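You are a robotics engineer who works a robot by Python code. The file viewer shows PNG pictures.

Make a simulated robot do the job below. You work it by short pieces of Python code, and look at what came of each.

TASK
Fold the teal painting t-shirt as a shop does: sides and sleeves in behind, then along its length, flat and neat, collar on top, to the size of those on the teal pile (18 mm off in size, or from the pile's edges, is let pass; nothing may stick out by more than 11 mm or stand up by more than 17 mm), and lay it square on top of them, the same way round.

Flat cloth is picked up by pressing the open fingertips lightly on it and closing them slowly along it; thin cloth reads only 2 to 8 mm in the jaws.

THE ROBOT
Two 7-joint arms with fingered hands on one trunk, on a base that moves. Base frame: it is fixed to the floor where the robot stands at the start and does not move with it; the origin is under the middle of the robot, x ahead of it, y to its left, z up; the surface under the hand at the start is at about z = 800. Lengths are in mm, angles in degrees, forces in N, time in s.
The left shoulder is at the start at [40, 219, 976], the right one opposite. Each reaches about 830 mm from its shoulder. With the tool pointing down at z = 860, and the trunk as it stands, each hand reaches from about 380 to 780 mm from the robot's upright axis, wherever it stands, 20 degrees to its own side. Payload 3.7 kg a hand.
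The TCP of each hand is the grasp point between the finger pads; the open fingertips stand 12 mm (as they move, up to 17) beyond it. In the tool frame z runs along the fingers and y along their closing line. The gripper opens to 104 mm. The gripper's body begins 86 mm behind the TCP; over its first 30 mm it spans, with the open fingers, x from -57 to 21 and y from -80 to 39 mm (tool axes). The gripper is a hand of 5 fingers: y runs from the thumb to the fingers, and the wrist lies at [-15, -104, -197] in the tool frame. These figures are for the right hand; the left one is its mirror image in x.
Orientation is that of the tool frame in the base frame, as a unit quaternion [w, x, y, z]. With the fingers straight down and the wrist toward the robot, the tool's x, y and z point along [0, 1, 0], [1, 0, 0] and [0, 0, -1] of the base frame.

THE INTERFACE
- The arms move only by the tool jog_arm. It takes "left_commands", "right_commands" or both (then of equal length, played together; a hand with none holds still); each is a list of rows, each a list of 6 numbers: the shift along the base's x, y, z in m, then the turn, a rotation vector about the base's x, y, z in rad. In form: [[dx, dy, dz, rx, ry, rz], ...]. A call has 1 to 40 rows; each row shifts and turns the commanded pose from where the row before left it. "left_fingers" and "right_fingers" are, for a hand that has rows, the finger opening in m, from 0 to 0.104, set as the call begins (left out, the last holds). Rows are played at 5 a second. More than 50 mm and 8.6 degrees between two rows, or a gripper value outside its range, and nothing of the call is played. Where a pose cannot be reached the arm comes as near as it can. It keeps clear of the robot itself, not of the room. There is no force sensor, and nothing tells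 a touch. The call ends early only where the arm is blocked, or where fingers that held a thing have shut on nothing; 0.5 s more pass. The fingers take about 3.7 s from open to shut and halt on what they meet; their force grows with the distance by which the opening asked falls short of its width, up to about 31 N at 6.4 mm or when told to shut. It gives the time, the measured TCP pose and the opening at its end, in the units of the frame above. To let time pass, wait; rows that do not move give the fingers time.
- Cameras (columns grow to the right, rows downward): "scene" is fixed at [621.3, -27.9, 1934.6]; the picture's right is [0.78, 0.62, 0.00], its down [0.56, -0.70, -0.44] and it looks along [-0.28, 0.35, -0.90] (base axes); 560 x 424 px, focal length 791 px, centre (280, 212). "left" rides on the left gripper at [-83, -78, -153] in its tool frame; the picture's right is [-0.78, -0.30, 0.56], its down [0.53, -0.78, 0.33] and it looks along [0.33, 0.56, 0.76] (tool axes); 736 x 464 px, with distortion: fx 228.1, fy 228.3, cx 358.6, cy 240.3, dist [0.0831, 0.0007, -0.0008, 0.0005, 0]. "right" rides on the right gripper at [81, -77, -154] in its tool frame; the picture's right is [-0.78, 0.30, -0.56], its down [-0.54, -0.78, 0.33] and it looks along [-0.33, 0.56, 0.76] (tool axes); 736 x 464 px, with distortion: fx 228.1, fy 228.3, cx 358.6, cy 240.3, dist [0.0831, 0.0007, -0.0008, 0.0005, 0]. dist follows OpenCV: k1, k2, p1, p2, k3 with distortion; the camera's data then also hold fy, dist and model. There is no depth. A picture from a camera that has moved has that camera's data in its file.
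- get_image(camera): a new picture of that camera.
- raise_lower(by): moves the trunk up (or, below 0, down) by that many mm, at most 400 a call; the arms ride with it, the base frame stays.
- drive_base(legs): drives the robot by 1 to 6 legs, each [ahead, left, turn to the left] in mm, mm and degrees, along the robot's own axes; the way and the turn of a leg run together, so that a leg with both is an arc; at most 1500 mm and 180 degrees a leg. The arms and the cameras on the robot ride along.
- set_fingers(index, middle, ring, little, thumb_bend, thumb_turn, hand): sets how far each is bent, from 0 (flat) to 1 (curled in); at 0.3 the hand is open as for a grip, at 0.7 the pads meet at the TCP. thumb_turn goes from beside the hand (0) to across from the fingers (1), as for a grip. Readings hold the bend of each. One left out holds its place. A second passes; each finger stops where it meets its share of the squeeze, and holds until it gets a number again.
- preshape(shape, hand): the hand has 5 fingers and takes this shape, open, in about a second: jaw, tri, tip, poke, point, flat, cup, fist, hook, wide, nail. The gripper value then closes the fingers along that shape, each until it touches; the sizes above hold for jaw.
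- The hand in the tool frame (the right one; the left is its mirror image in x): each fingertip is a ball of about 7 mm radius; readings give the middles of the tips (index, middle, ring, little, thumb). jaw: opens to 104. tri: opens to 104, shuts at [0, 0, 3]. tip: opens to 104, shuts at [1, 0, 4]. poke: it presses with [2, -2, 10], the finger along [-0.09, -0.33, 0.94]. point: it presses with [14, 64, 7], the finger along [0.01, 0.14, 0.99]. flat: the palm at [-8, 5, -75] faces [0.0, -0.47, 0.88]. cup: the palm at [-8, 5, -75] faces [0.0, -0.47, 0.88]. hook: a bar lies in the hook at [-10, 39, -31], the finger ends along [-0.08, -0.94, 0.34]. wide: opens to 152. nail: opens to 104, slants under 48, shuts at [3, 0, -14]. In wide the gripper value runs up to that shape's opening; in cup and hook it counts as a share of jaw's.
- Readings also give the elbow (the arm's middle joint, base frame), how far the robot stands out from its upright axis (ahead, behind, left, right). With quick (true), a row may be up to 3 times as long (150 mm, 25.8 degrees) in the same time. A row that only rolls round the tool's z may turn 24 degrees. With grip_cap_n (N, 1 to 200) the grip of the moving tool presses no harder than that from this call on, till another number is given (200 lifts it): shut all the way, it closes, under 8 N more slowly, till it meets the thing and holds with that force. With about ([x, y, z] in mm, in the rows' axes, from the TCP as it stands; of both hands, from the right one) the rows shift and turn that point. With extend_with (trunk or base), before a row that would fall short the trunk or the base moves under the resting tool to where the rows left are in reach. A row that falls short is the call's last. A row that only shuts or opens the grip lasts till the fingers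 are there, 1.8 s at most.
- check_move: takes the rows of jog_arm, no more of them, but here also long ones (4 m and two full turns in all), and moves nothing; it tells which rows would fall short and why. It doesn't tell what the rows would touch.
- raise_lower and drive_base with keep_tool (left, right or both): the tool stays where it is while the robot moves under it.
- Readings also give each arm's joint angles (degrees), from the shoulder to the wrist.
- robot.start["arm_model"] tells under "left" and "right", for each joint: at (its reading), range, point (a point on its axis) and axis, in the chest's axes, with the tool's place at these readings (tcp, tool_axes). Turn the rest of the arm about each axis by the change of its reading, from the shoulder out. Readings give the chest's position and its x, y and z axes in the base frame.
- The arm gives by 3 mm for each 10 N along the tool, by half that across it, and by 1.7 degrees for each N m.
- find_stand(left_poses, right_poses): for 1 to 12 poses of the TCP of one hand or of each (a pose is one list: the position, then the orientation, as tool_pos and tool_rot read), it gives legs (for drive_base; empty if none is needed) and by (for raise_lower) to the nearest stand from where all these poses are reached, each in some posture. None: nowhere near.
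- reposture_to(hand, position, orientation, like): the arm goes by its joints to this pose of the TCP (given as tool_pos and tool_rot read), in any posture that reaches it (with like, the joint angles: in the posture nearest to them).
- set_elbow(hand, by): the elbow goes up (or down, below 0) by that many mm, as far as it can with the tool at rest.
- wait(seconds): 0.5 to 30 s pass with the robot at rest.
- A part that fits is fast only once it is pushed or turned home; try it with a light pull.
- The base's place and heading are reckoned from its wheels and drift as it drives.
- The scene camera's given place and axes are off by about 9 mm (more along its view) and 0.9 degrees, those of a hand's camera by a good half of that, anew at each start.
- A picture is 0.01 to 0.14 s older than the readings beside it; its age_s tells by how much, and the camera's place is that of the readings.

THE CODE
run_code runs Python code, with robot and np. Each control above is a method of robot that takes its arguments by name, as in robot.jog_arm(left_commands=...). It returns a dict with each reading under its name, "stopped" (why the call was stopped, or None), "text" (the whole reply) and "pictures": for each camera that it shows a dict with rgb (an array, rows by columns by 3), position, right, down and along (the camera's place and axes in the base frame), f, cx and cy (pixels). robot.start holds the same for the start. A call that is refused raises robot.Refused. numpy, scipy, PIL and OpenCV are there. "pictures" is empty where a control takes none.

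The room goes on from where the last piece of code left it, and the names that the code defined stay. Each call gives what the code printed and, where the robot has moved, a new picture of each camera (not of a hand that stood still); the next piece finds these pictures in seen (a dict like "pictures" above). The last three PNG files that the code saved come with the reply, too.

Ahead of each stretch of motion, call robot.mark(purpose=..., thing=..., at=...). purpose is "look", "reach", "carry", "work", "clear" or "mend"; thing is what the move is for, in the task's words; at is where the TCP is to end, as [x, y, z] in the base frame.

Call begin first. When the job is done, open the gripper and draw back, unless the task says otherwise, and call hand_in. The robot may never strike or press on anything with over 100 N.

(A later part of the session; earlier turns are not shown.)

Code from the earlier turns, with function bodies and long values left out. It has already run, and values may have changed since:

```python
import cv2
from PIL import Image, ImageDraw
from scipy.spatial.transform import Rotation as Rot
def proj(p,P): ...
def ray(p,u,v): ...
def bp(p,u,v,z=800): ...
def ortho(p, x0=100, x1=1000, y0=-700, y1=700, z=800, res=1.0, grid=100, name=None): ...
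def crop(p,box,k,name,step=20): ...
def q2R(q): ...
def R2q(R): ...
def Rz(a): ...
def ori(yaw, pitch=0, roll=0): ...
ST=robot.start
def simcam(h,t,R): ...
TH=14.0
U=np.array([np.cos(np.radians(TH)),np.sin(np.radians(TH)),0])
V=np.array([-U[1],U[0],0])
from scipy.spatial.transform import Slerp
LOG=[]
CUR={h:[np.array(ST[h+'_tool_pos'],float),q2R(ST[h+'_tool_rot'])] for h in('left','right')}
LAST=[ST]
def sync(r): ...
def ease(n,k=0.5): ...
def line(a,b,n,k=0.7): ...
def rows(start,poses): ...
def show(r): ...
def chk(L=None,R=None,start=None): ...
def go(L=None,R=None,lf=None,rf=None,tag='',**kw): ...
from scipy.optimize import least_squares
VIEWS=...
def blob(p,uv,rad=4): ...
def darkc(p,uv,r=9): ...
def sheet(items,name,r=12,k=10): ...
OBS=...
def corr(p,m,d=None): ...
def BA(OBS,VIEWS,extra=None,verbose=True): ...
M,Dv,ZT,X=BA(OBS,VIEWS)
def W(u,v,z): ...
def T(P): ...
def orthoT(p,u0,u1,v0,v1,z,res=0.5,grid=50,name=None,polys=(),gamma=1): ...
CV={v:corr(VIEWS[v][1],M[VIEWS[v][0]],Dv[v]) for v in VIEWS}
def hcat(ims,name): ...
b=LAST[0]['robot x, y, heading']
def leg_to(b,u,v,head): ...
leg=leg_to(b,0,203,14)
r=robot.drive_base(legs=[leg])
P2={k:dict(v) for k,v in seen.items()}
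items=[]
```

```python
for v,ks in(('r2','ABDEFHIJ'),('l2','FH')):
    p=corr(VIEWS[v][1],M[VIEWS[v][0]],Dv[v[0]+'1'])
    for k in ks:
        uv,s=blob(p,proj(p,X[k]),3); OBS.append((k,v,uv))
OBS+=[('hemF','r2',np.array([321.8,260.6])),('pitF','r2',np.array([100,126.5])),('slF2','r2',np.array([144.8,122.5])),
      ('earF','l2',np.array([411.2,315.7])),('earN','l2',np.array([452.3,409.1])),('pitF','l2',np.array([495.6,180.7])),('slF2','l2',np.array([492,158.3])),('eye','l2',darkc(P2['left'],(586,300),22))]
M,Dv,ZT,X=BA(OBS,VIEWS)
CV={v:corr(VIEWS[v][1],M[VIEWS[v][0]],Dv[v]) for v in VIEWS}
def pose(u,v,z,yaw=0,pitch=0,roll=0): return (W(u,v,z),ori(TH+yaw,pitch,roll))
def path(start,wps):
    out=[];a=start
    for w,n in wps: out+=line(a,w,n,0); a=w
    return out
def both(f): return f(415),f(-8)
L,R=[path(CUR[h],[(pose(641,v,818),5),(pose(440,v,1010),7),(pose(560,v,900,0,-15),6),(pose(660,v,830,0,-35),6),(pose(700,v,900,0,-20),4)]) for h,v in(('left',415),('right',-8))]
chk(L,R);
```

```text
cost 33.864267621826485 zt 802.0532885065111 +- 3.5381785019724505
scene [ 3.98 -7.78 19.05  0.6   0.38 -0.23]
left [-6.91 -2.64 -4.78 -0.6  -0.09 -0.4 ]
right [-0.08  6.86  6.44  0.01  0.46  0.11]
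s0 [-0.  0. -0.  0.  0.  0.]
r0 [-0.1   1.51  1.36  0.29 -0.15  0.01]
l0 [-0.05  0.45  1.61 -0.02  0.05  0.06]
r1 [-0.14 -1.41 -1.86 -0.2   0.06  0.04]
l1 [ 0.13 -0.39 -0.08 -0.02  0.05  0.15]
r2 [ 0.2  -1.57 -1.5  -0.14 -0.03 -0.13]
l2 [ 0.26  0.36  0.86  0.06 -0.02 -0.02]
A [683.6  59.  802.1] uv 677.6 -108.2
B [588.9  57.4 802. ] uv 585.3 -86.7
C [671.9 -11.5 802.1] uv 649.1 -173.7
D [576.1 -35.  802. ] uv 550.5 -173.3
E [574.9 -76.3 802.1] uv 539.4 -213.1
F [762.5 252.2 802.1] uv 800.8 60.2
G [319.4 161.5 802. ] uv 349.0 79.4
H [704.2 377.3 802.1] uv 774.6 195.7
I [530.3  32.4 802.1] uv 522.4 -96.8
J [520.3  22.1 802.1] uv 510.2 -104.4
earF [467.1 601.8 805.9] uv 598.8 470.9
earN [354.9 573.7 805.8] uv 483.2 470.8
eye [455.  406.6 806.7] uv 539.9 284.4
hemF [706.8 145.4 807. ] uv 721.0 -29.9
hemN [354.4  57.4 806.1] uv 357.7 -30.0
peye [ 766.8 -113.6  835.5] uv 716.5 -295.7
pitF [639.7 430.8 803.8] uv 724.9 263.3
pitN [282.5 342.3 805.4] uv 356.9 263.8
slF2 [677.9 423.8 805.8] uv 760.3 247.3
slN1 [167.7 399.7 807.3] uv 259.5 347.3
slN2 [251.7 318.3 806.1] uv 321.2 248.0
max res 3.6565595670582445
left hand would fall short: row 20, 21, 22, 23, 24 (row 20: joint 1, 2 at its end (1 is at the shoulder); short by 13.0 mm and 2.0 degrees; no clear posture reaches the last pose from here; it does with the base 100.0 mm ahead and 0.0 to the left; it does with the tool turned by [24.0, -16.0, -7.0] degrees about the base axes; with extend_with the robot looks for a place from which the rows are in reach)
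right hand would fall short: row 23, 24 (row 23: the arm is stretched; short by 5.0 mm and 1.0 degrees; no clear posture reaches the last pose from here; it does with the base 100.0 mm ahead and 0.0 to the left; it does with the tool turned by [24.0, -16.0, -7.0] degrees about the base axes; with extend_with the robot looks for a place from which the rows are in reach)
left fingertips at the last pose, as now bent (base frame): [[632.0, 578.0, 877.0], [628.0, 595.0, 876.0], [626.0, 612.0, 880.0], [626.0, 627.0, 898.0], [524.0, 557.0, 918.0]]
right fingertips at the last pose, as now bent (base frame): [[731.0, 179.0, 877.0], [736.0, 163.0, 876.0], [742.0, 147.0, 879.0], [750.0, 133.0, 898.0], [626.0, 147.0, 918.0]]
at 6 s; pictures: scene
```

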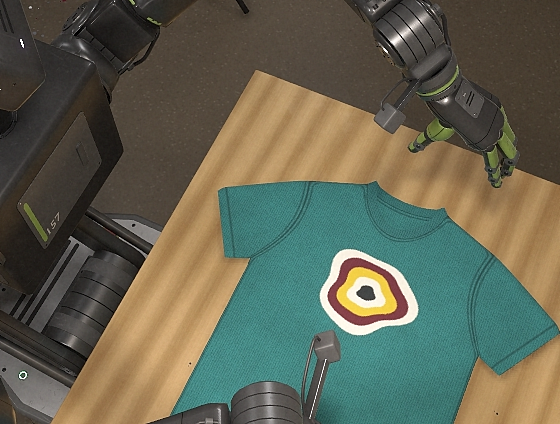

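```python
AM=ST['arm_model']
def fk(h,q,pts=False):
    m=AM[h]; Tm=np.eye(4); P=[]
    for i in range(7):
        a=np.array(m['axis'][i]); a/=np.linalg.norm(a); p=np.array(m['point'][i]); Rr=Rot.from_rotvec(a*np.radians(q[i]-m['at'][i])).as_matrix()
        P.append(Tm[:3,:3]@p+Tm[:3,3])
        A=np.eye(4); A[:3,:3]=Rr; A[:3,3]=p-Rr@p; Tm=Tm@A
    t=Tm[:3,:3]@np.array(m['tcp'])+Tm[:3,3]; Rr=Tm[:3,:3]@np.array(m['tool_axes']).T
    return (t,Rr,np.array(P)) if pts else (t,Rr)
def chest(r=None):
    r=r or LAST[0]; return np.array(r['chest position']),np.array(r['chest axes']).T
def fkw(h,q,ch=None):
    c,A=ch or chest(); t,Rr,P=fk(h,q,True); return c+A@t,A@Rr,c+P@A.T
def ik(h,ps,q0,ch=None,w=0.02,wm=0.0):
    c,A=ch or chest(); t=A.T@(ps[0]-c); Rr=A.T@ps[1]; rg=np.array(AM[h]['range']); q0=np.clip(q0,rg[:,0]+2.01,rg[:,1]-2.01)
    def f(q):
        a,b=fk(h,q); return np.r_[a-t,Rot.from_matrix(b@Rr.T).as_rotvec()*300,w*(q-q0),wm*((q-rg.mean(1))/(rg[:,1]-rg[:,0])*2)**3]
    so=least_squares(f,q0,bounds=(rg[:,0]+2,rg[:,1]-2)); return so.x,np.linalg.norm(so.fun[:6])
for h in('left','right'):
    t,Rr,P=fkw(h,LAST[0][h+'_joint angles']); print(h,t.round(1),LAST[0][h+'_tool_pos'],T(P).round())
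qL=np.array(LAST[0]['left_joint angles'])
qn,e=ik('left',pose(630,415,900),np.array([112,33,-86,68,80,-81,35.])); print(qn.round(1),e)
for s in np.linspace(0,1,11):
    t,Rr,P=fkw('left',qL+(qn-qL)*s); print(round(s,1),T(t).round(),'elbow',T(P[3]).round(),'z axis',T(Rr[:,2]).round(2))
for pz in [(641,415,818,0,0),(440,415,1010,0,0),(650,415,830,0,-15),(660,415,830,0,-20),(441,415,818,0,0),(430,415,830,0,20),(430,415,830,0,30),(640,415,1010,0,0)]:
    q,e=ik('left',pose(*pz),qn); print(pz,q.round(),round(e,1),T(fkw('left',q)[2][3]).round())
```

```text
left [ 472.8  558.9 1002.2] [471.9, 561.1, 1000.4] [[  46.  354.  976.]
 [  46.  422.  976.]
 [  99.  476. 1033.]
 [ 238.  589. 1166.]
 [ 324.  552. 1185.]
 [ 489.  442. 1199.]
 [ 522.  442. 1155.]]
right [617.9 147.3 990.7] [617.0, 149.4, 990.8] [[  47.   52.  975.]
 [  47.  -16.  975.]
 [ 121.  -68. 1005.]
 [ 304. -172. 1079.]
 [ 384. -135. 1116.]
 [ 531.  -22. 1188.]
 [ 564.  -22. 1144.]]
[103.8  38.7 -89.1  79.5  74.3 -73.3  42.8] 0.003742646866821729
0.0 [ 594.  428. 1002.] elbow [ 238.  589. 1166.] z axis [ 0.  0. -1.]
0.1 [ 569.  584. 1050.] elbow [ 169.  639. 1173.] z axis [ 0.1   0.03 -0.99]
0.2 [ 514.  711. 1054.] elbow [ 106.  680. 1151.] z axis [ 0.15 -0.01 -0.99]
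0.3 [ 462.  795. 1013.] elbow [  62.  712. 1106.] z axis [ 0.18 -0.1  -0.98]
0.4 [438. 826. 942.] elbow [  46.  732. 1048.] z axis [ 0.19 -0.24 -0.95]
0.5 [451. 806. 869.] elbow [ 59. 739. 990.] z axis [ 0.16 -0.37 -0.91]
0.6 [491. 745. 818.] elbow [ 98. 734. 947.] z axis [ 0.1  -0.47 -0.88]
0.7 [541. 658. 800.] elbow [154. 717. 928.] z axis [ 0.01 -0.49 -0.87]
0.8 [585. 564. 814.] elbow [215. 689. 939.] z axis [-0.06 -0.42 -0.91]
0.9 [614. 478. 850.] elbow [266. 651. 977.] z axis [-0.08 -0.25 -0.97]
1.0 [630. 415. 900.] elbow [ 298.  605. 1038.] z axis [-0.  0. -1.]
(641, 415, 818, 0, 0) [ 96.  39. -92.  80.  68. -65.  46.] 0.0 [ 303.  607. 1002.]
(440, 415, 1010, 0, 0) [121.  54. -81. 113.  89. -95.  58.] 0.0 [ 216.  668. 1083.]
(650, 415, 830, 0, -15) [ 97.  27. -89.  55.  82. -78.  29.] 0.0 [ 335.  550. 1011.]
(660, 415, 830, 0, -20) [ 96.  19. -87.  39.  84. -82.  20.] 0.0 [ 349.  509. 1011.]
(441, 415, 818, 0, 0) [ 99.  62. -91. 130.  63. -79.  71.] 0.0 [ 209.  694. 1001.]
(430, 415, 830, 0, 20) [ 82.  67. -79. 142.  37. -80.  77.] 16.6 [186. 707. 961.]
(430, 415, 830, 0, 30) [ 61.  66. -63. 142.  21. -78.  74.] 38.1 [176. 705. 912.]
(640, 415, 1010, 0, 0) [113.  31. -85.  63.  80. -82.  32.] 0.0 [ 305.  567. 1088.]
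at 6 s; pictures: none, as the robot has not moved
```

```python
tp=pose(632,415,950)
qn,e=ik('left',tp,np.array([112,33,-86,68,80,-81,35.])); print(qn.round(1),e)
robot.mark(purpose="reach",thing="teal painting t-shirt, far shoulder",at=tp[0].round().tolist())
try:
    r=robot.reposture_to(hand='left',position=tp[0].tolist(),orientation=R2q(tp[1]),like=qn.tolist())
    LOG.append(('repost',r)); LAST[0]=r; sync(r); show(r); print(r['text'][:300])
except robot.Refused as ex: print('refused',ex)
```

```text
[108.2  36.1 -87.4  74.   77.6 -77.5  38.8] 0.0019464183632624252
t 11.2 stopped None base [-45.1, 196.9, 14.0] chest [-43.0, 199.8, 974.6]
  left [513.1, 555.9, 949.4] [0.0, 0.615, 0.788, 0.0] w 103.7 j [107.5, 35.8, -86.0, 73.8, 76.7, -78.4, 38.8] elb [147.2, 648.0, 1058.1]
  right [617.5, 148.3, 990.4] [0.0, 0.614, 0.79, -0.001] w 103.7 j [112.2, 33.1, -86.8, 67.7, 80.4, -80.7, 34.9] elb [333.1, -92.9, 1080.9]
t: 11.2
left_tool_pos: [513.1, 555.9, 949.4]
left_tool_rot: [0.0, 0.615, 0.788, 0.0]
left_width: 103.7
left_shape: jaw
left_bend: [0.3, 0.3, 0.3, 0.3, 0.3, 0.97]
left_fingertips: [[-5.5, 57.8, 2.9], [11.0, 58.9, 3.9], [28.4, 59.5, 0.0], [42.8, 57.0, -18.5], [0.5, -58.7, 2.3]]
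left_joint angles: [107
at 11 s; pictures: scene, left
```

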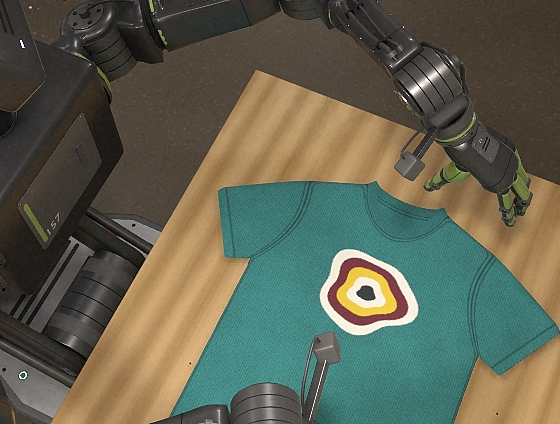

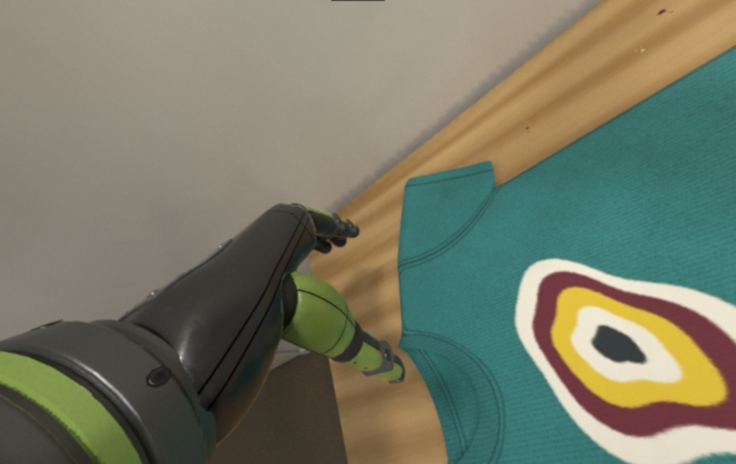

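```python
P3={k:dict(v) for k,v in seen.items()}; VIEWS['l3']=('left',P3['left'])
robot.mark(purpose="reach",thing="teal painting t-shirt, far fold line at shoulder and hem",at=W(640,-8,820).round().tolist())
L=line(CUR['left'],pose(640,415,836),10); R=line(CUR['right'],pose(640,-8,836),10)
r=go(L,R,lf=50,rf=50,tag='above1')
def tips(r):
    for h in('left','right'):
        t=np.array(r[h+'_tool_pos']); Rr=q2R(r[h+'_tool_rot']); F=np.array(r[h+'_fingertips'])
        print(h,'tcp',T(t).round(1),'bend',r[h+'_bend'],'\n   tool',F.tolist(),'\n   lowest z',(t+F@Rr.T)[:,2].round(1)-7)
tips(r)
```

```text
t 13.6 stopped None base [-45.1, 196.9, 14.0] chest [-42.9, 199.7, 974.7]
  left [520.6, 556.4, 836.3] [0.0, 0.614, 0.789, -0.001] w 49.8 j [96.8, 38.7, -89.6, 80.1, 68.9, -68.1, 45.5] elb [145.8, 662.0, 1005.9]
  right [622.7, 147.6, 835.8] [-0.001, 0.616, 0.788, 0.0] w 49.8 j [98.1, 39.4, -91.8, 80.4, 70.1, -66.9, 45.6] elb [340.0, -121.0, 1010.9]
   err left [ 0.  -1.1  0.3]   err right [-0.2  0.5 -0.2]
left tcp [639.7 413.9 836.3] bend [0.51, 0.51, 0.5, 0.51, 0.51, 1.0] 
   tool [[-6.3, 31.2, 4.7], [11.1, 32.7, 3.4], [27.1, 33.2, 0.8], [42.5, 34.2, -11.6], [0.1, -34.0, 2.9]] 
   lowest z [824.6 825.8 828.4 840.8 826.5]
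right tcp [639.9  -7.4 835.8] bend [0.5, 0.51, 0.5, 0.5, 0.51, 1.0] 
   tool [[6.4, 32.1, 4.5], [-11.1, 32.2, 3.6], [-27.1, 32.3, -0.3], [-42.5, 35.5, -12.5], [0.2, -32.6, 2.5]] 
   lowest z [824.3 825.1 829.  841.2 826.3]
at 14 s; pictures: scene, right, left
```

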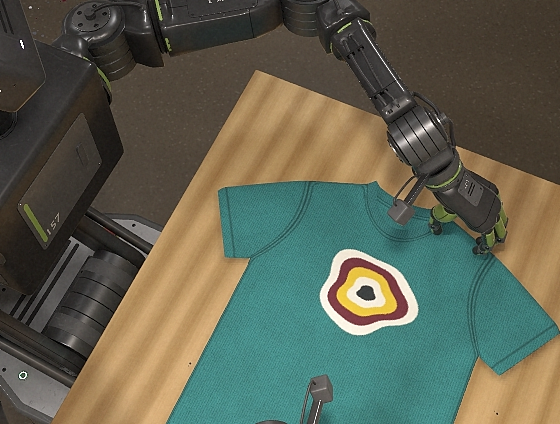

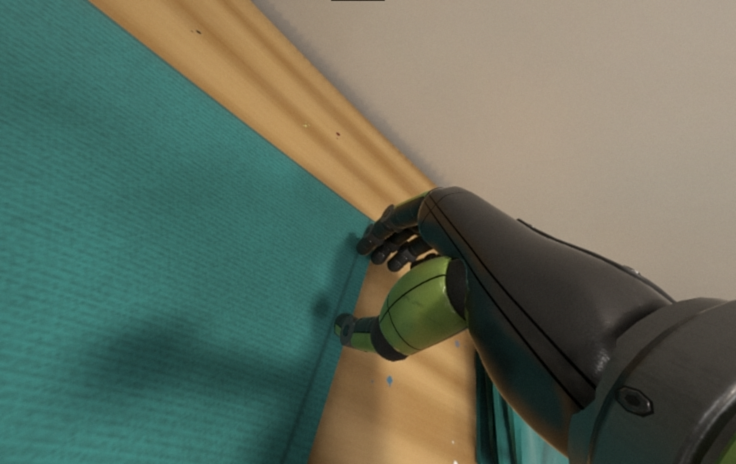

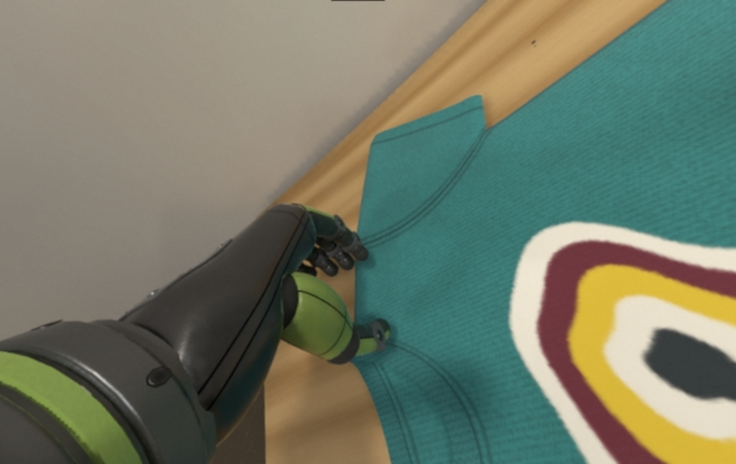

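```python
P4={k:dict(v) for k,v in seen.items()}; VIEWS['l4']=('left',P4['left']); VIEWS['r4']=('right',P4['right'])
def overlay(h,p,r,box,k=5,zs=None):
    im=Image.fromarray(p['rgb']).crop(box); im=im.resize((im.width*k,im.height*k),Image.BICUBIC); D=ImageDraw.Draw(im)
    t=np.array(r[h+'_tool_pos']); Rr=q2R(r[h+'_tool_rot']); F=t+np.array(r[h+'_fingertips'])@Rr.T
    for f in F:
        uv=(proj(p,f)-box[:2]+.5)*k; rad=7*p['f']/np.linalg.norm(f-p['position'])*k
        D.ellipse([uv[0]-rad,uv[1]-rad,uv[0]+rad,uv[1]+rad],outline='red')
        if zs:
            g=(proj(p,[f[0],f[1],zs])-box[:2]+.5)*k; D.line([tuple(uv),tuple(g)],fill='yellow'); D.ellipse([g[0]-3,g[1]-3,g[0]+3,g[1]+3],fill='yellow')
    return im
hcat([overlay('left',corr(P4['left'],M['left']),r,(290,200,430,380),zs=805),overlay('right',corr(P4['right'],M['right']),r,(290,200,430,380),zs=805)],'c1.png')
items=[]
for v in('l3','l4','r4'):
    p=corr(VIEWS[v][1],M[VIEWS[v][0]])
    for k in X:
        uv=proj(p,X[k])
        if np.all(np.isfinite(uv)) and 5<uv[0]<730 and 5<uv[1]<458: items.append((k+' '+v,p,uv))
sheet(items,'c2.png',r=14,k=8)
```

```text
at 14 s; pictures: c1.png, c2.png
```

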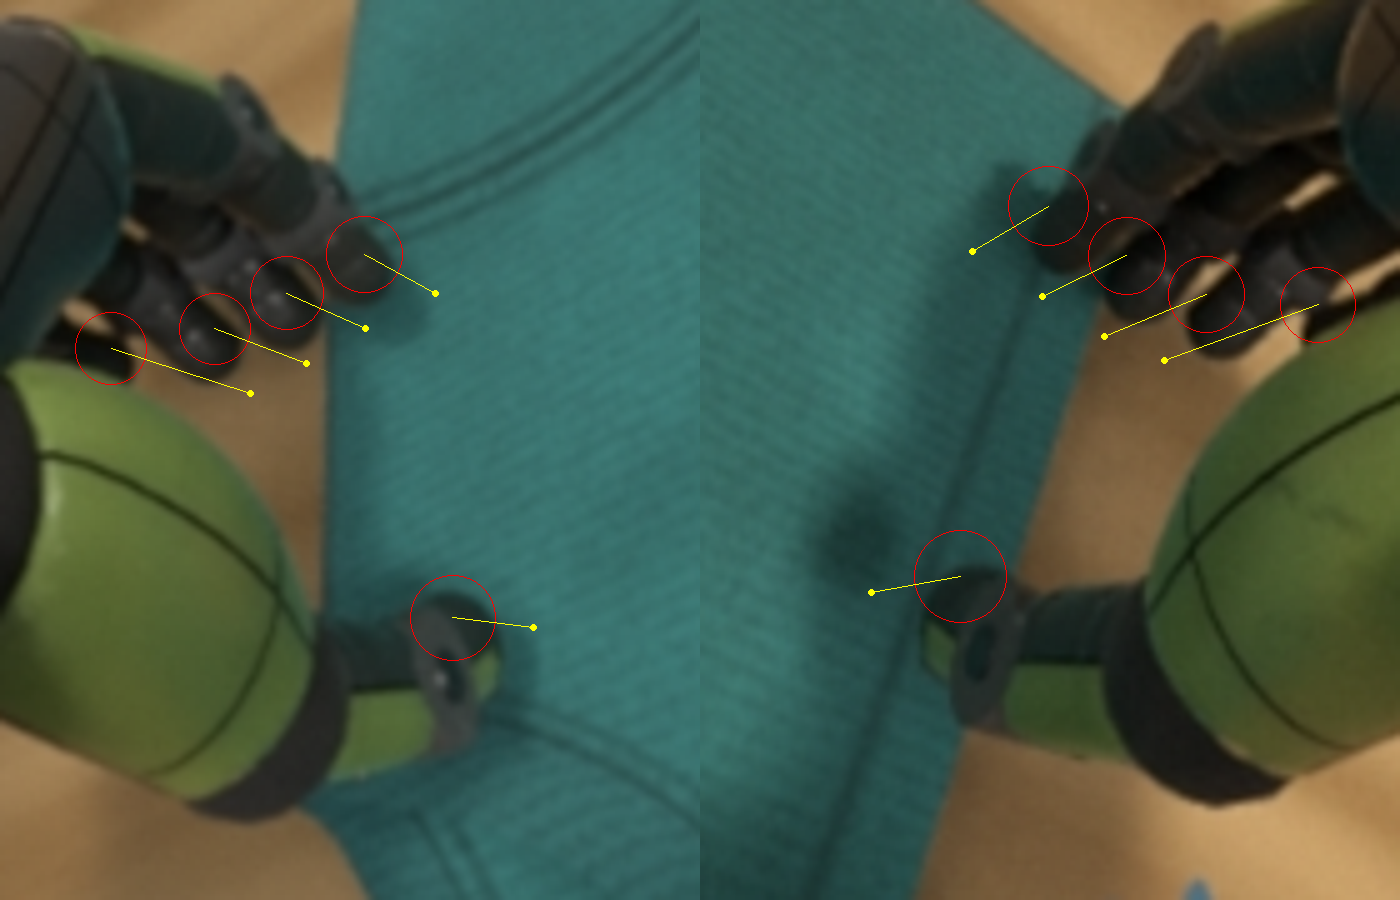

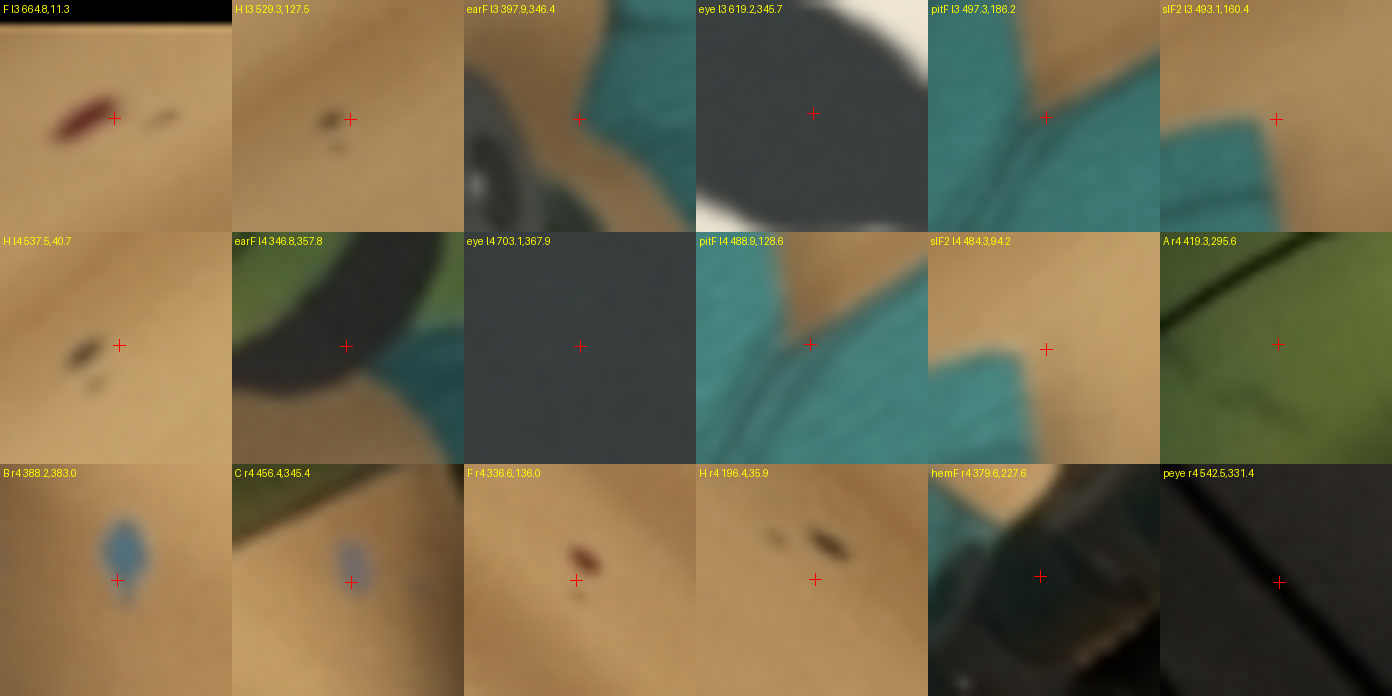

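```python
for v,ks in(('l3','FH'),('l4','H'),('r4','BCFH')):
    p=corr(VIEWS[v][1],M[VIEWS[v][0]])
    for k in ks:
        uv0=proj(p,X[k])+({'l3':[-3,0],'l4':[-4,1],'r4':[1,-3]}[v]); uv,s=blob(p,uv0,3); OBS.append((k,v,uv))
OBS+=[('earF','l3',np.array([397.8,346.6])),('pitF','l3',np.array([495.8,186.6])),('slF2','l3',np.array([491,160.2])),('pitF','l4',np.array([486.7,128.6])),('slF2','l4',np.array([481,94.3]))]
r4=r
TIP=[('left',0,(362.3,251.9)),('left',1,(346.9,260.9)),('left',2,(331.5,268.1)),('left',4,(380.5,326.5)),('right',0,(362.5,246.5)),('right',1,(377.1,256.1)),('right',2,(393.9,263.9)),('right',4,(344.5,321.5))]
STAND={v:(0 if v[1] in'01' else 1) for v in VIEWS}
def drift(p,b):
    Rr=Rz(b[2]); c=np.array([500,300,0.]); q=dict(p); q['position']=Rr@(p['position']-c)+c+np.r_[b[:2],0]
    for k in('right','down','along'): q[k]=Rr@p[k]
    return q
def BA2(ZPRI=(800,8)):
    pts=sorted({o[0] for o in OBS}); vs=list(VIEWS); cams=['scene','left','right']; ns=max(STAND.values())
    X0=[X[k] if k in X else bp(VIEWS[[o for o in OBS if o[0]==k][0][1]][1],*[o for o in OBS if o[0]==k][0][2],810) for k in pts]
    x0=np.r_[np.zeros(18),np.zeros(6*len(vs)),800,np.zeros(6+3*ns),np.ravel(X0)]; n=18+6*len(vs)
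    def un(x):
        return {c:x[6*i:6*i+6] for i,c in enumerate(cams)},{v:x[18+6*i:24+6*i] for i,v in enumerate(vs)},x[n],x[n+1:n+7].reshape(2,3),np.r_[np.zeros(3),x[n+7:n+7+3*ns]].reshape(-1,3),dict(zip(pts,x[n+7+3*ns:].reshape(-1,3)))
    def f(x):
        M,Dv,zt,to,B,X=un(x); C={v:drift(corr(VIEWS[v][1],M[VIEWS[v][0]],Dv[v]),B[STAND[v]]) for v in vs}; r=[]
        for k,v,uv in OBS: r+=list((proj(C[v],X[k])-uv)/(0.35 if len(k)==1 else 0.7))
        for h,i,uv in TIP:
            F=np.array(r4[h+'_fingertips'][i])+to[int(i==4)]*([1,1,1] if h=='right' else [-1,1,1]); F=np.array(r4[h+'_tool_pos'])+q2R(r4[h+'_tool_rot'])@F
            r+=list((proj(corr(P4[h],M[h]),F)-uv)/1.3)
        r+=list(to.ravel()/1.5)+list((B[1:]/[6,6,0.6]).ravel())
        for c in cams: r+=list(M[c][:3]/(7 if c=='scene' else 3.5))+list(M[c][3:]/(0.6 if c=='scene' else 0.35))
        for v in vs:
            s=0.01 if VIEWS[v][0]=='scene' else 1; r+=list(Dv[v][:3]/(1.8*s))+list(Dv[v][3:]/(0.2*s))
        for k in pts:
            if len(k)==1: r.append((X[k][2]-zt)/0.1)
            elif k[:2] in('pe','pl'): pass
            else: r.append((X[k][2]-zt-4)/3)
        r.append((zt-ZPRI[0])/ZPRI[1]); return np.array(r)
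    so=least_squares(f,x0,loss='soft_l1',f_scale=2); M,Dv,zt,to,B,X2=un(so.x); cov=np.linalg.inv(so.jac.T@so.jac)
    print('cost',so.cost,'zt',zt,'+-',cov[n,n]**.5,'tipoff',to.round(1),'drift',B.round(2))
    for c in M: print(c,M[c].round(2))
    for v in Dv: print(v,Dv[v].round(2))
    for k in X2: print(k,T(X2[k]).round(1))
    return M,Dv,zt,B,X2
M,Dv,ZT,BD,X=BA2()
```

```text
cost 36.082321932097855 zt 802.1709733888068 +- 2.7911473352379814 tipoff [[-0.9 -0.5 -0.2]
 [-0.5 -0.  -0.2]] drift [[ 0.    0.    0.  ]
 [-0.55 -2.64 -0.15]]
scene [ 6.49 -9.76 23.08  0.41  0.39 -0.27]
left [-7.31 -4.05 -2.01 -0.64 -0.16 -0.41]
right [-1.86  3.38  8.53  0.1   0.45 -0.01]
s0 [-0.  0. -0.  0. -0.  0.]
r0 [-0.15  0.44  1.55  0.32 -0.15 -0.1 ]
l0 [ 0.69  0.14  1.37 -0.07  0.02  0.06]
r1 [-0.45 -1.32 -1.83 -0.18  0.09 -0.02]
l1 [ 0.17  0.01  0.04 -0.01  0.05  0.15]
r2 [ 0.77 -1.16 -1.24 -0.08 -0.06 -0.07]
l2 [ 0.52  1.27  0.88  0.07 -0.08  0.12]
l3 [ 0.48 -0.29 -0.16  0.09  0.06 -0.05]
l4 [-0.49  0.02  0.4  -0.02 -0.   -0.07]
r4 [-1.41 -0.07 -0.68 -0.14  0.03  0.12]
A [ 680.1 -106.9  802.2]
B [588.3 -85.7 802.2]
C [ 651.8 -172.1  802.2]
D [ 553.7 -171.9  802.2]
E [ 542.6 -211.6  802.2]
F [802.9  60.9 802.2]
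G [352.6  79.8 802.2]
H [776.9 196.  802.2]
I [525.6 -95.8 802.2]
J [ 513.4 -103.3  802.2]
earF [601.3 469.6 805.8]
earN [486.2 469.7 805.7]
eye [542.8 284.1 806.8]
hemF [723.4 -28.9 807.2]
hemN [361.5 -29.2 806.2]
peye [ 718.9 -293.5  835.6]
pitF [726.7 263.  804.3]
pitN [360.5 263.4 805.4]
slF2 [762.4 247.2 806.2]
slN1 [263.3 346.4 807.1]
slN2 [324.9 247.6 806.1]
at 14 s; pictures: none, as the robot has not moved
```

```python
L=line(CUR['left'],pose(643,416,814.5,0,1),5,1); R=line(CUR['right'],pose(643,-6,814.5,0,1),5,1)
r=go(L,R,tag='touch1'); tips(r)
```

```text
t 15.0 stopped None base [-45.1, 196.9, 14.0] chest [-43.5, 199.6, 974.7]
  left [523.1, 559.3, 815.5] [0.006, 0.618, 0.786, 0.006] w 49.8 j [94.3, 39.4, -90.0, 80.7, 66.5, -65.1, 46.2] elb [144.1, 664.0, 995.1]
  right [624.9, 149.8, 816.3] [0.006, 0.616, 0.788, 0.006] w 49.8 j [95.8, 39.5, -92.2, 81.2, 67.0, -64.5, 47.6] elb [341.1, -121.9, 1001.0]
   err left [-0.2  0.1  1. ]   err right [-0.5  0.1  1.8]
left tcp [642.9 416.1 815.5] bend [0.51, 0.51, 0.5, 0.51, 0.51, 1.0] 
   tool [[-6.3, 31.2, 4.7], [11.1, 32.7, 3.4], [27.1, 33.2, 0.8], [42.5, 34.2, -11.6], [0.1, -34.0, 2.9]] 
   lowest z [804.3 805.6 808.2 820.6 805. ]
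right tcp [642.6  -5.8 816.3] bend [0.5, 0.51, 0.5, 0.5, 0.51, 1.0] 
   tool [[6.4, 32.1, 4.5], [-11.1, 32.2, 3.6], [-27.1, 32.3, -0.3], [-42.5, 35.5, -12.5], [0.2, -32.6, 2.5]] 
   lowest z [805.3 806.3 810.2 822.5 806.3]
at 15 s; pictures: scene, right, left
```

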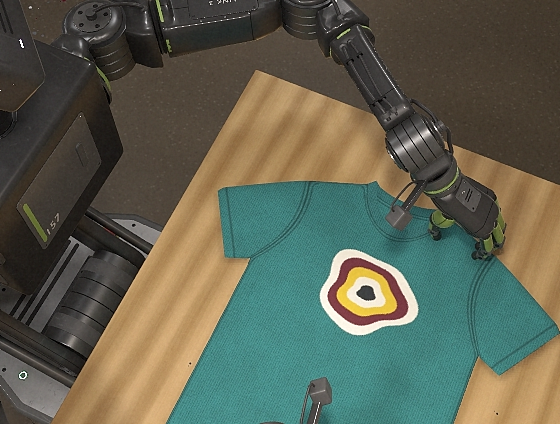

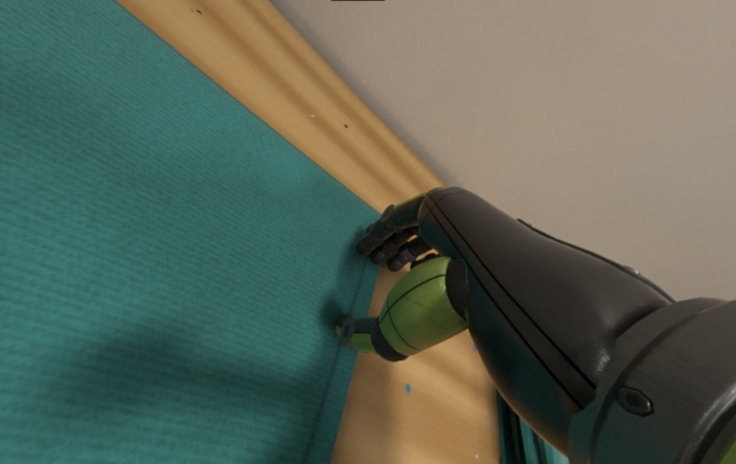

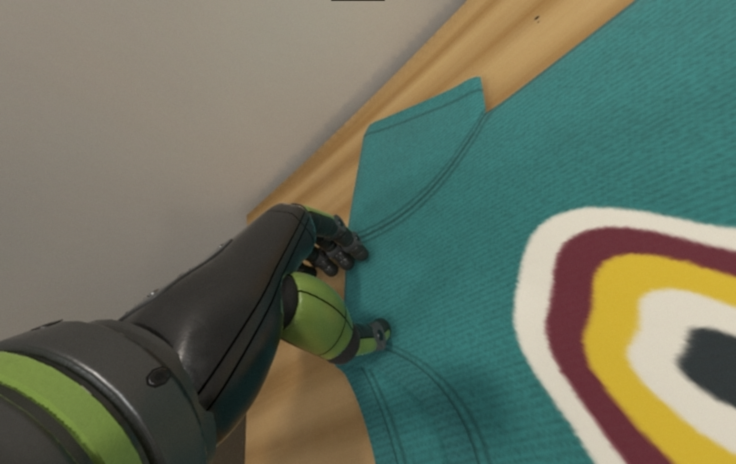

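```python
L=line(CUR['left'],pose(643,416,811.5,0,1),2,0); R=line(CUR['right'],pose(643,-6,811.5,0,1),2,0)
r=go(L,R,tag='touch2'); tips(r)
```

```text
t 15.6 stopped None base [-45.1, 196.9, 14.0] chest [-44.5, 199.6, 975.1]
  left [523.1, 558.5, 814.7] [0.007, 0.618, 0.786, 0.006] w 49.8 j [94.1, 39.3, -89.9, 80.6, 66.4, -65.0, 46.3] elb [143.9, 664.1, 994.1]
  right [625.0, 149.7, 816.1] [0.005, 0.616, 0.788, 0.007] w 50.2 j [95.7, 39.4, -92.2, 80.9, 67.1, -64.4, 47.4] elb [340.8, -121.1, 999.9]
   err left [-0.2 -0.7  3.2]   err right [-0.4 -0.   4.6]
left tcp [642.7 415.4 814.7] bend [0.51, 0.51, 0.5, 0.51, 0.51, 1.0] 
   tool [[-6.3, 31.2, 4.7], [11.1, 32.7, 3.4], [27.1, 33.2, 0.8], [42.5, 34.2, -11.6], [0.1, -34.0, 2.9]] 
   lowest z [803.6 804.9 807.4 819.8 804.2]
right tcp [642.7  -5.9 816.1] bend [0.5, 0.51, 0.5, 0.5, 0.5, 1.0] 
   tool [[6.4, 32.1, 4.5], [-11.1, 32.2, 3.6], [-27.1, 32.3, -0.3], [-42.5, 35.5, -12.5], [0.2, -32.6, 2.5]] 
   lowest z [805.2 806.  809.9 822.2 806. ]
at 16 s; pictures: scene
```

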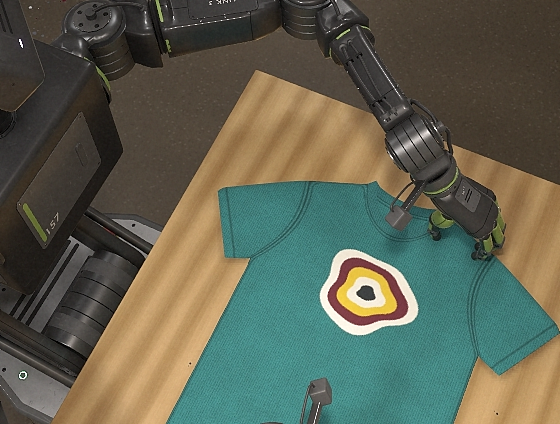

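```python
c=robot.check_move(left_commands=[[0]*6],right_commands=[[0]*6]); print(c['text']); print([k for k in c])
```

```text
every row is in reach
left fingertips at the last pose, as now bent (base frame): [[556.0, 561.0, 809.0], [552.0, 577.0, 809.0], [549.0, 593.0, 813.0], [546.0, 608.0, 825.0], [491.0, 551.0, 808.0]]
right fingertips at the last pose, as now bent (base frame): [[654.0, 163.0, 808.0], [658.0, 147.0, 808.0], [663.0, 132.0, 812.0], [668.0, 118.0, 824.0], [593.0, 142.0, 808.0]]
['stopped', 'text', 'every row is in reach', 'left fingertips at the last pose, as now bent (base frame)', 'right fingertips at the last pose, as now bent (base frame)', 'pictures']
at 16 s; pictures: scene
```

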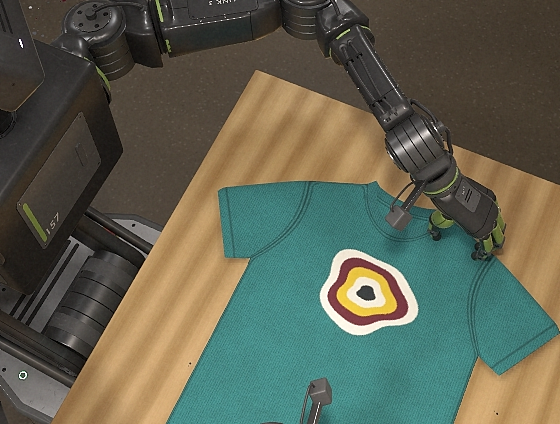

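```python
robot.mark(purpose="reach",thing="teal painting t-shirt, pinch the far fold line",at=W(643,-6,815).round().tolist())
L=[pose(643,416,813,0,1)]*11; R=[pose(643,-6,814,0,1)]*11
r=go(L,R,lf=0,rf=0,tag='close1'); tips(r)
```

```text
t 18.3 stopped None base [-45.1, 196.9, 14.0] chest [-44.0, 199.5, 975.0]
  left [523.4, 558.1, 814.8] [0.006, 0.618, 0.786, 0.005] w 0.0 j [94.1, 39.3, -89.9, 80.6, 66.4, -65.1, 46.3] elb [143.9, 664.1, 994.1]
  right [624.6, 149.8, 815.1] [0.005, 0.616, 0.788, 0.007] w 0.8 j [95.6, 39.5, -92.2, 81.1, 67.0, -64.5, 47.5] elb [340.9, -122.0, 1000.1]
   err left [ 0.1 -1.1  1.8]   err right [-0.8  0.1  1.1]
left tcp [642.9 414.9 814.8] bend [0.7, 0.71, 0.72, 0.72, 0.69, 1.0] 
   tool [[-6.0, 3.3, 3.7], [12.0, 2.7, 2.3], [26.5, -0.6, 1.6], [42.9, 1.1, -11.6], [0.6, -10.9, 3.8]] 
   lowest z [804.2 805.5 806.1 819.3 803.8]
right tcp [642.3  -5.8 815.1] bend [0.72, 0.72, 0.72, 0.72, 0.62, 1.0] 
   tool [[6.3, -2.5, 2.1], [-10.7, -0.5, 3.1], [-26.5, -0.8, 1.3], [-43.5, 1.8, -11.4], [0.9, -16.8, 2.7]] 
   lowest z [806.  805.  806.8 819.5 805.1]
at 19 s; pictures: scene, right, left
```

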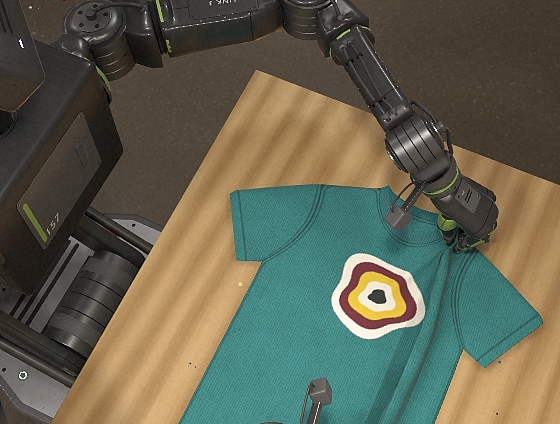

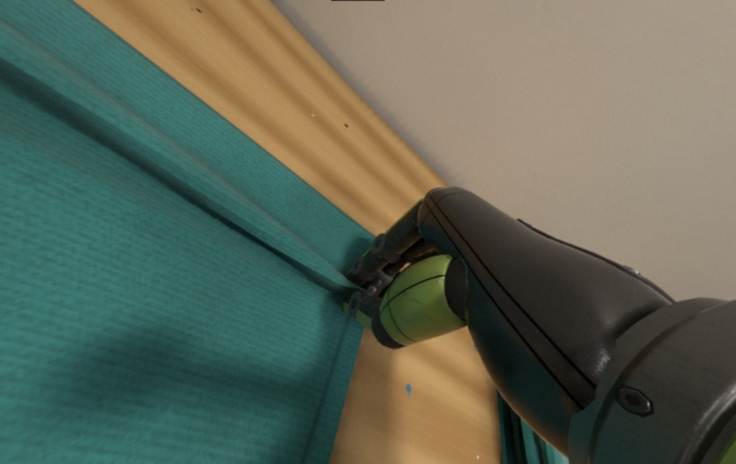

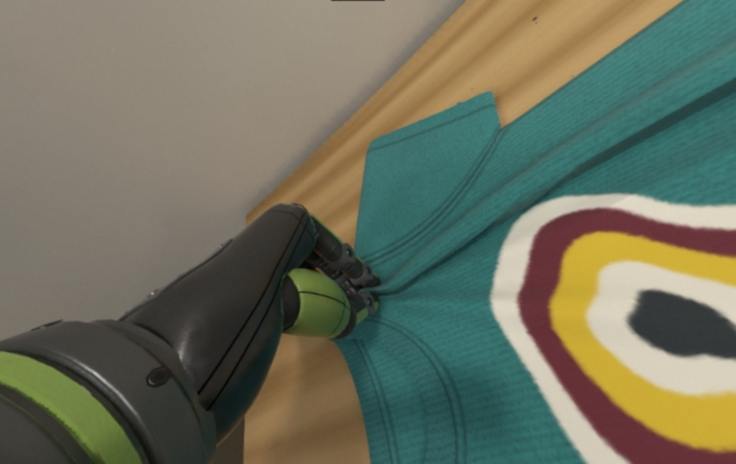

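```python
P5={k:dict(v) for k,v in seen.items()}
def zoom(p,box,k,g=0.7):
    im=Image.fromarray((255*(p['rgb']/255.)**g).astype(np.uint8)).crop(box); return im.resize((int(im.width*k),int(im.height*k)),Image.BICUBIC)
hcat([zoom(P5['left'],(310,220,450,360),5),zoom(P5['right'],(290,220,430,360),5)],'c1.png')
def cc(p,cam,st=1): return drift(corr(p,M[cam]),BD[st]) if cam!='scene' else corr(p,M[cam])
orthoT(cc(P5['scene'],'scene'),200,880,-60,600,806,0.6,50,'c2.png');
```

```text
at 19 s; pictures: c1.png, c2.png
```

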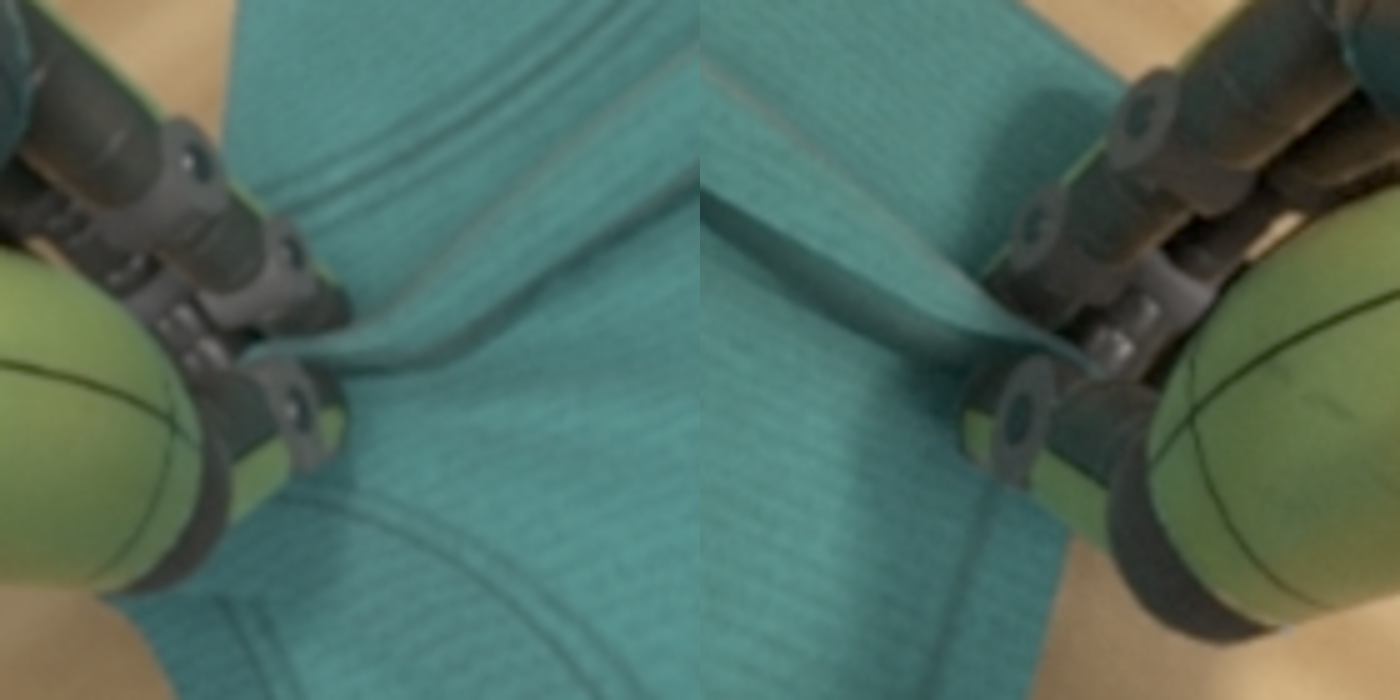

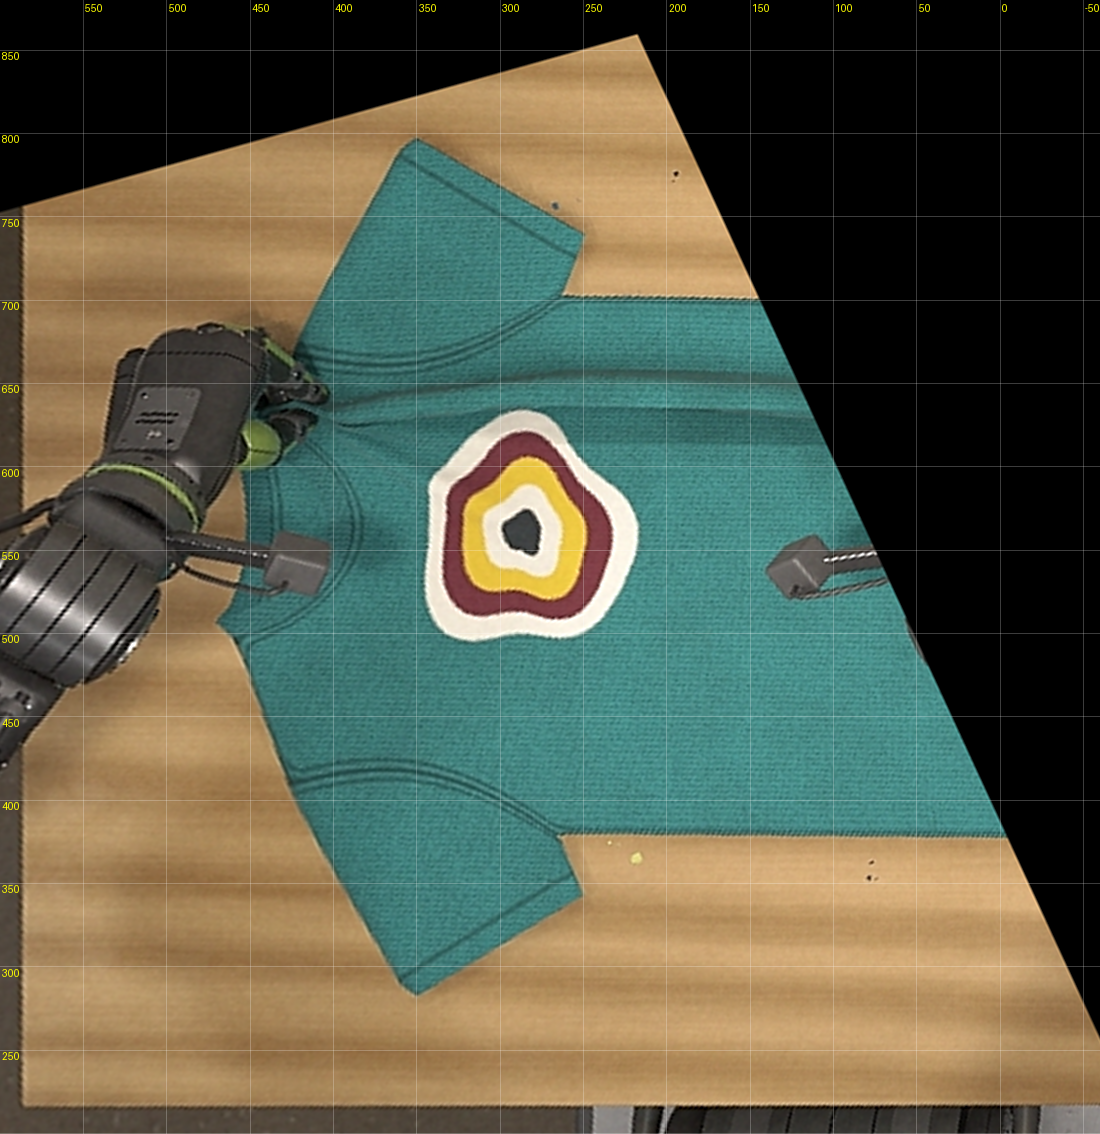

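```python
robot.mark(purpose="work",thing="teal painting t-shirt, fold the far side and sleeve in behind",at=W(485,-7,990).round().tolist())
def curve(start,wps,n,k=0.7):
    # smooth path through poses, eased over its length
    from scipy.interpolate import PchipInterpolator
    P=np.array([start[0]]+[w[0] for w in wps]); d=np.r_[0,np.cumsum(np.maximum(np.linalg.norm(np.diff(P,axis=0),axis=1),1e-3))]; d/=d[-1]
    f=PchipInterpolator(d,P); sl=Slerp(d,Rot.from_matrix([start[1]]+[w[1] for w in wps]))
    return [(f(s),sl(min(s,1)).as_matrix()) for s in ease(n,k)]
L=curve(CUR['left'],[pose(636,416.5,835,0,1),pose(565,417,912,0,0),pose(483,417,990,0,0)],14)
R=curve(CUR['right'],[pose(638,-6.5,835,0,1),pose(570,-7,912,0,0),pose(488,-7,990,0,0)],14)
r=go(L,R,tag='lift1'); tips(r)
```

```text
t 22.0 stopped None base [-45.1, 196.9, 14.0] chest [-44.7, 199.4, 974.9]
  left [368.0, 521.1, 990.5] [-0.001, 0.618, 0.786, 0.001] w 0.0 j [115.9, 51.4, -81.3, 106.8, 83.4, -91.7, 54.4] elb [68.0, 695.9, 1071.0]
  right [474.4, 111.3, 990.4] [0.0, 0.615, 0.789, 0.0] w 0.0 j [116.6, 51.2, -82.7, 106.2, 83.5, -91.0, 54.4] elb [288.9, -185.3, 1073.8]
   err left [ 0.2 -0.4  0.5]   err right [-0.8  0.   0.4]
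left tcp [483.1 416.6 990.5] bend [0.7, 0.71, 0.72, 0.72, 0.69, 1.0] 
   tool [[-6.0, 2.6, 4.3], [12.8, 1.7, 3.2], [26.5, -0.6, 1.6], [42.9, 1.1, -11.6], [0.6, -10.9, 3.8]] 
   lowest z [979.2 980.3 982.  995.2 979.7]
right tcp [487.2  -6.8 990.4] bend [0.71, 0.72, 0.72, 0.72, 0.62, 1.0] 
   tool [[6.1, -1.0, 2.7], [-10.7, -0.5, 3.1], [-26.5, -0.8, 1.3], [-43.5, 1.8, -11.4], [1.5, -16.0, 2.4]] 
   lowest z [980.7 980.3 982.1 994.8 981. ]
at 22 s; pictures: scene, right, left
```

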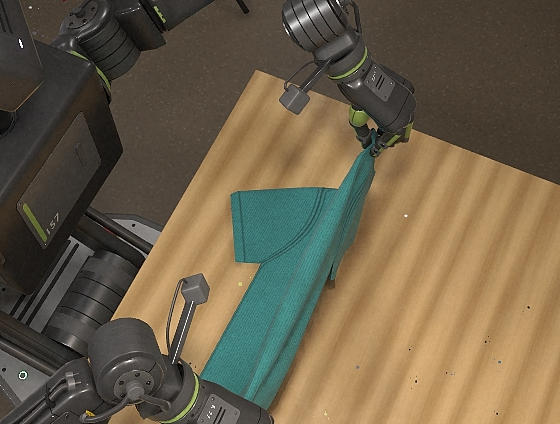

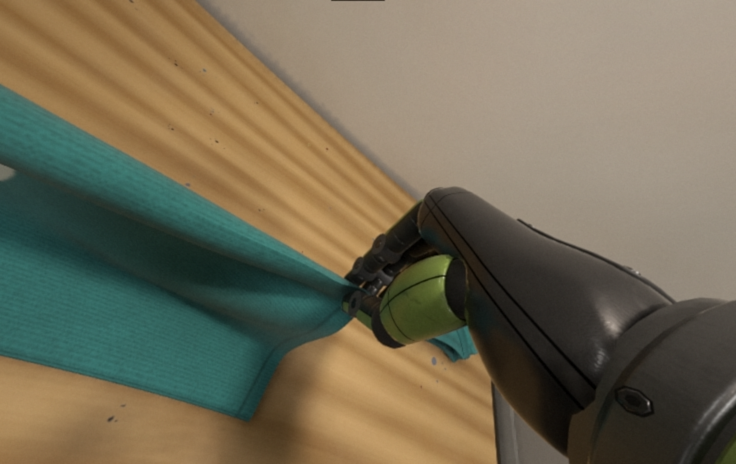

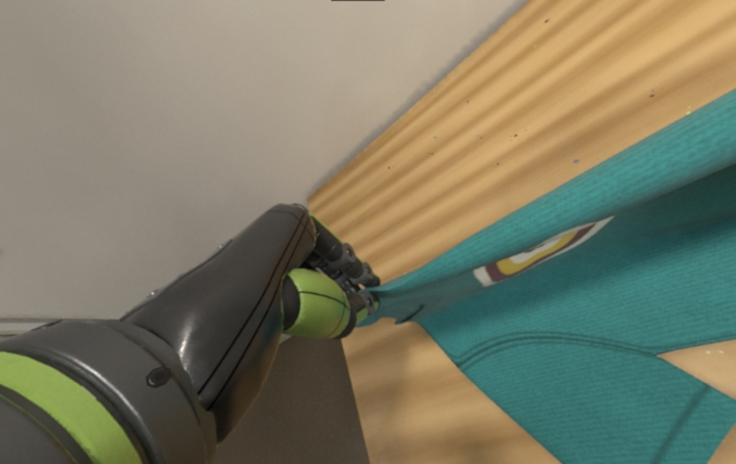

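```python
P6={k:dict(v) for k,v in seen.items()}
crop(P6['scene'],(200,100,440,424),4,'c1.png')
ps=cc(P6['scene'],'scene')
for z in(806,825,850,880,900): print(z,T(bp(ps,333,281,z)).round(),T(bp(ps,357,238,z)).round())
```

```text
806 [491. 281. 806.] [497. 363. 806.]
825 [493. 274. 825.] [499. 354. 825.]
850 [495. 264. 850.] [501. 342. 850.]
880 [498. 252. 880.] [503. 328. 880.]
900 [500. 244. 900.] [505. 319. 900.]
at 22 s; pictures: c1.png
```

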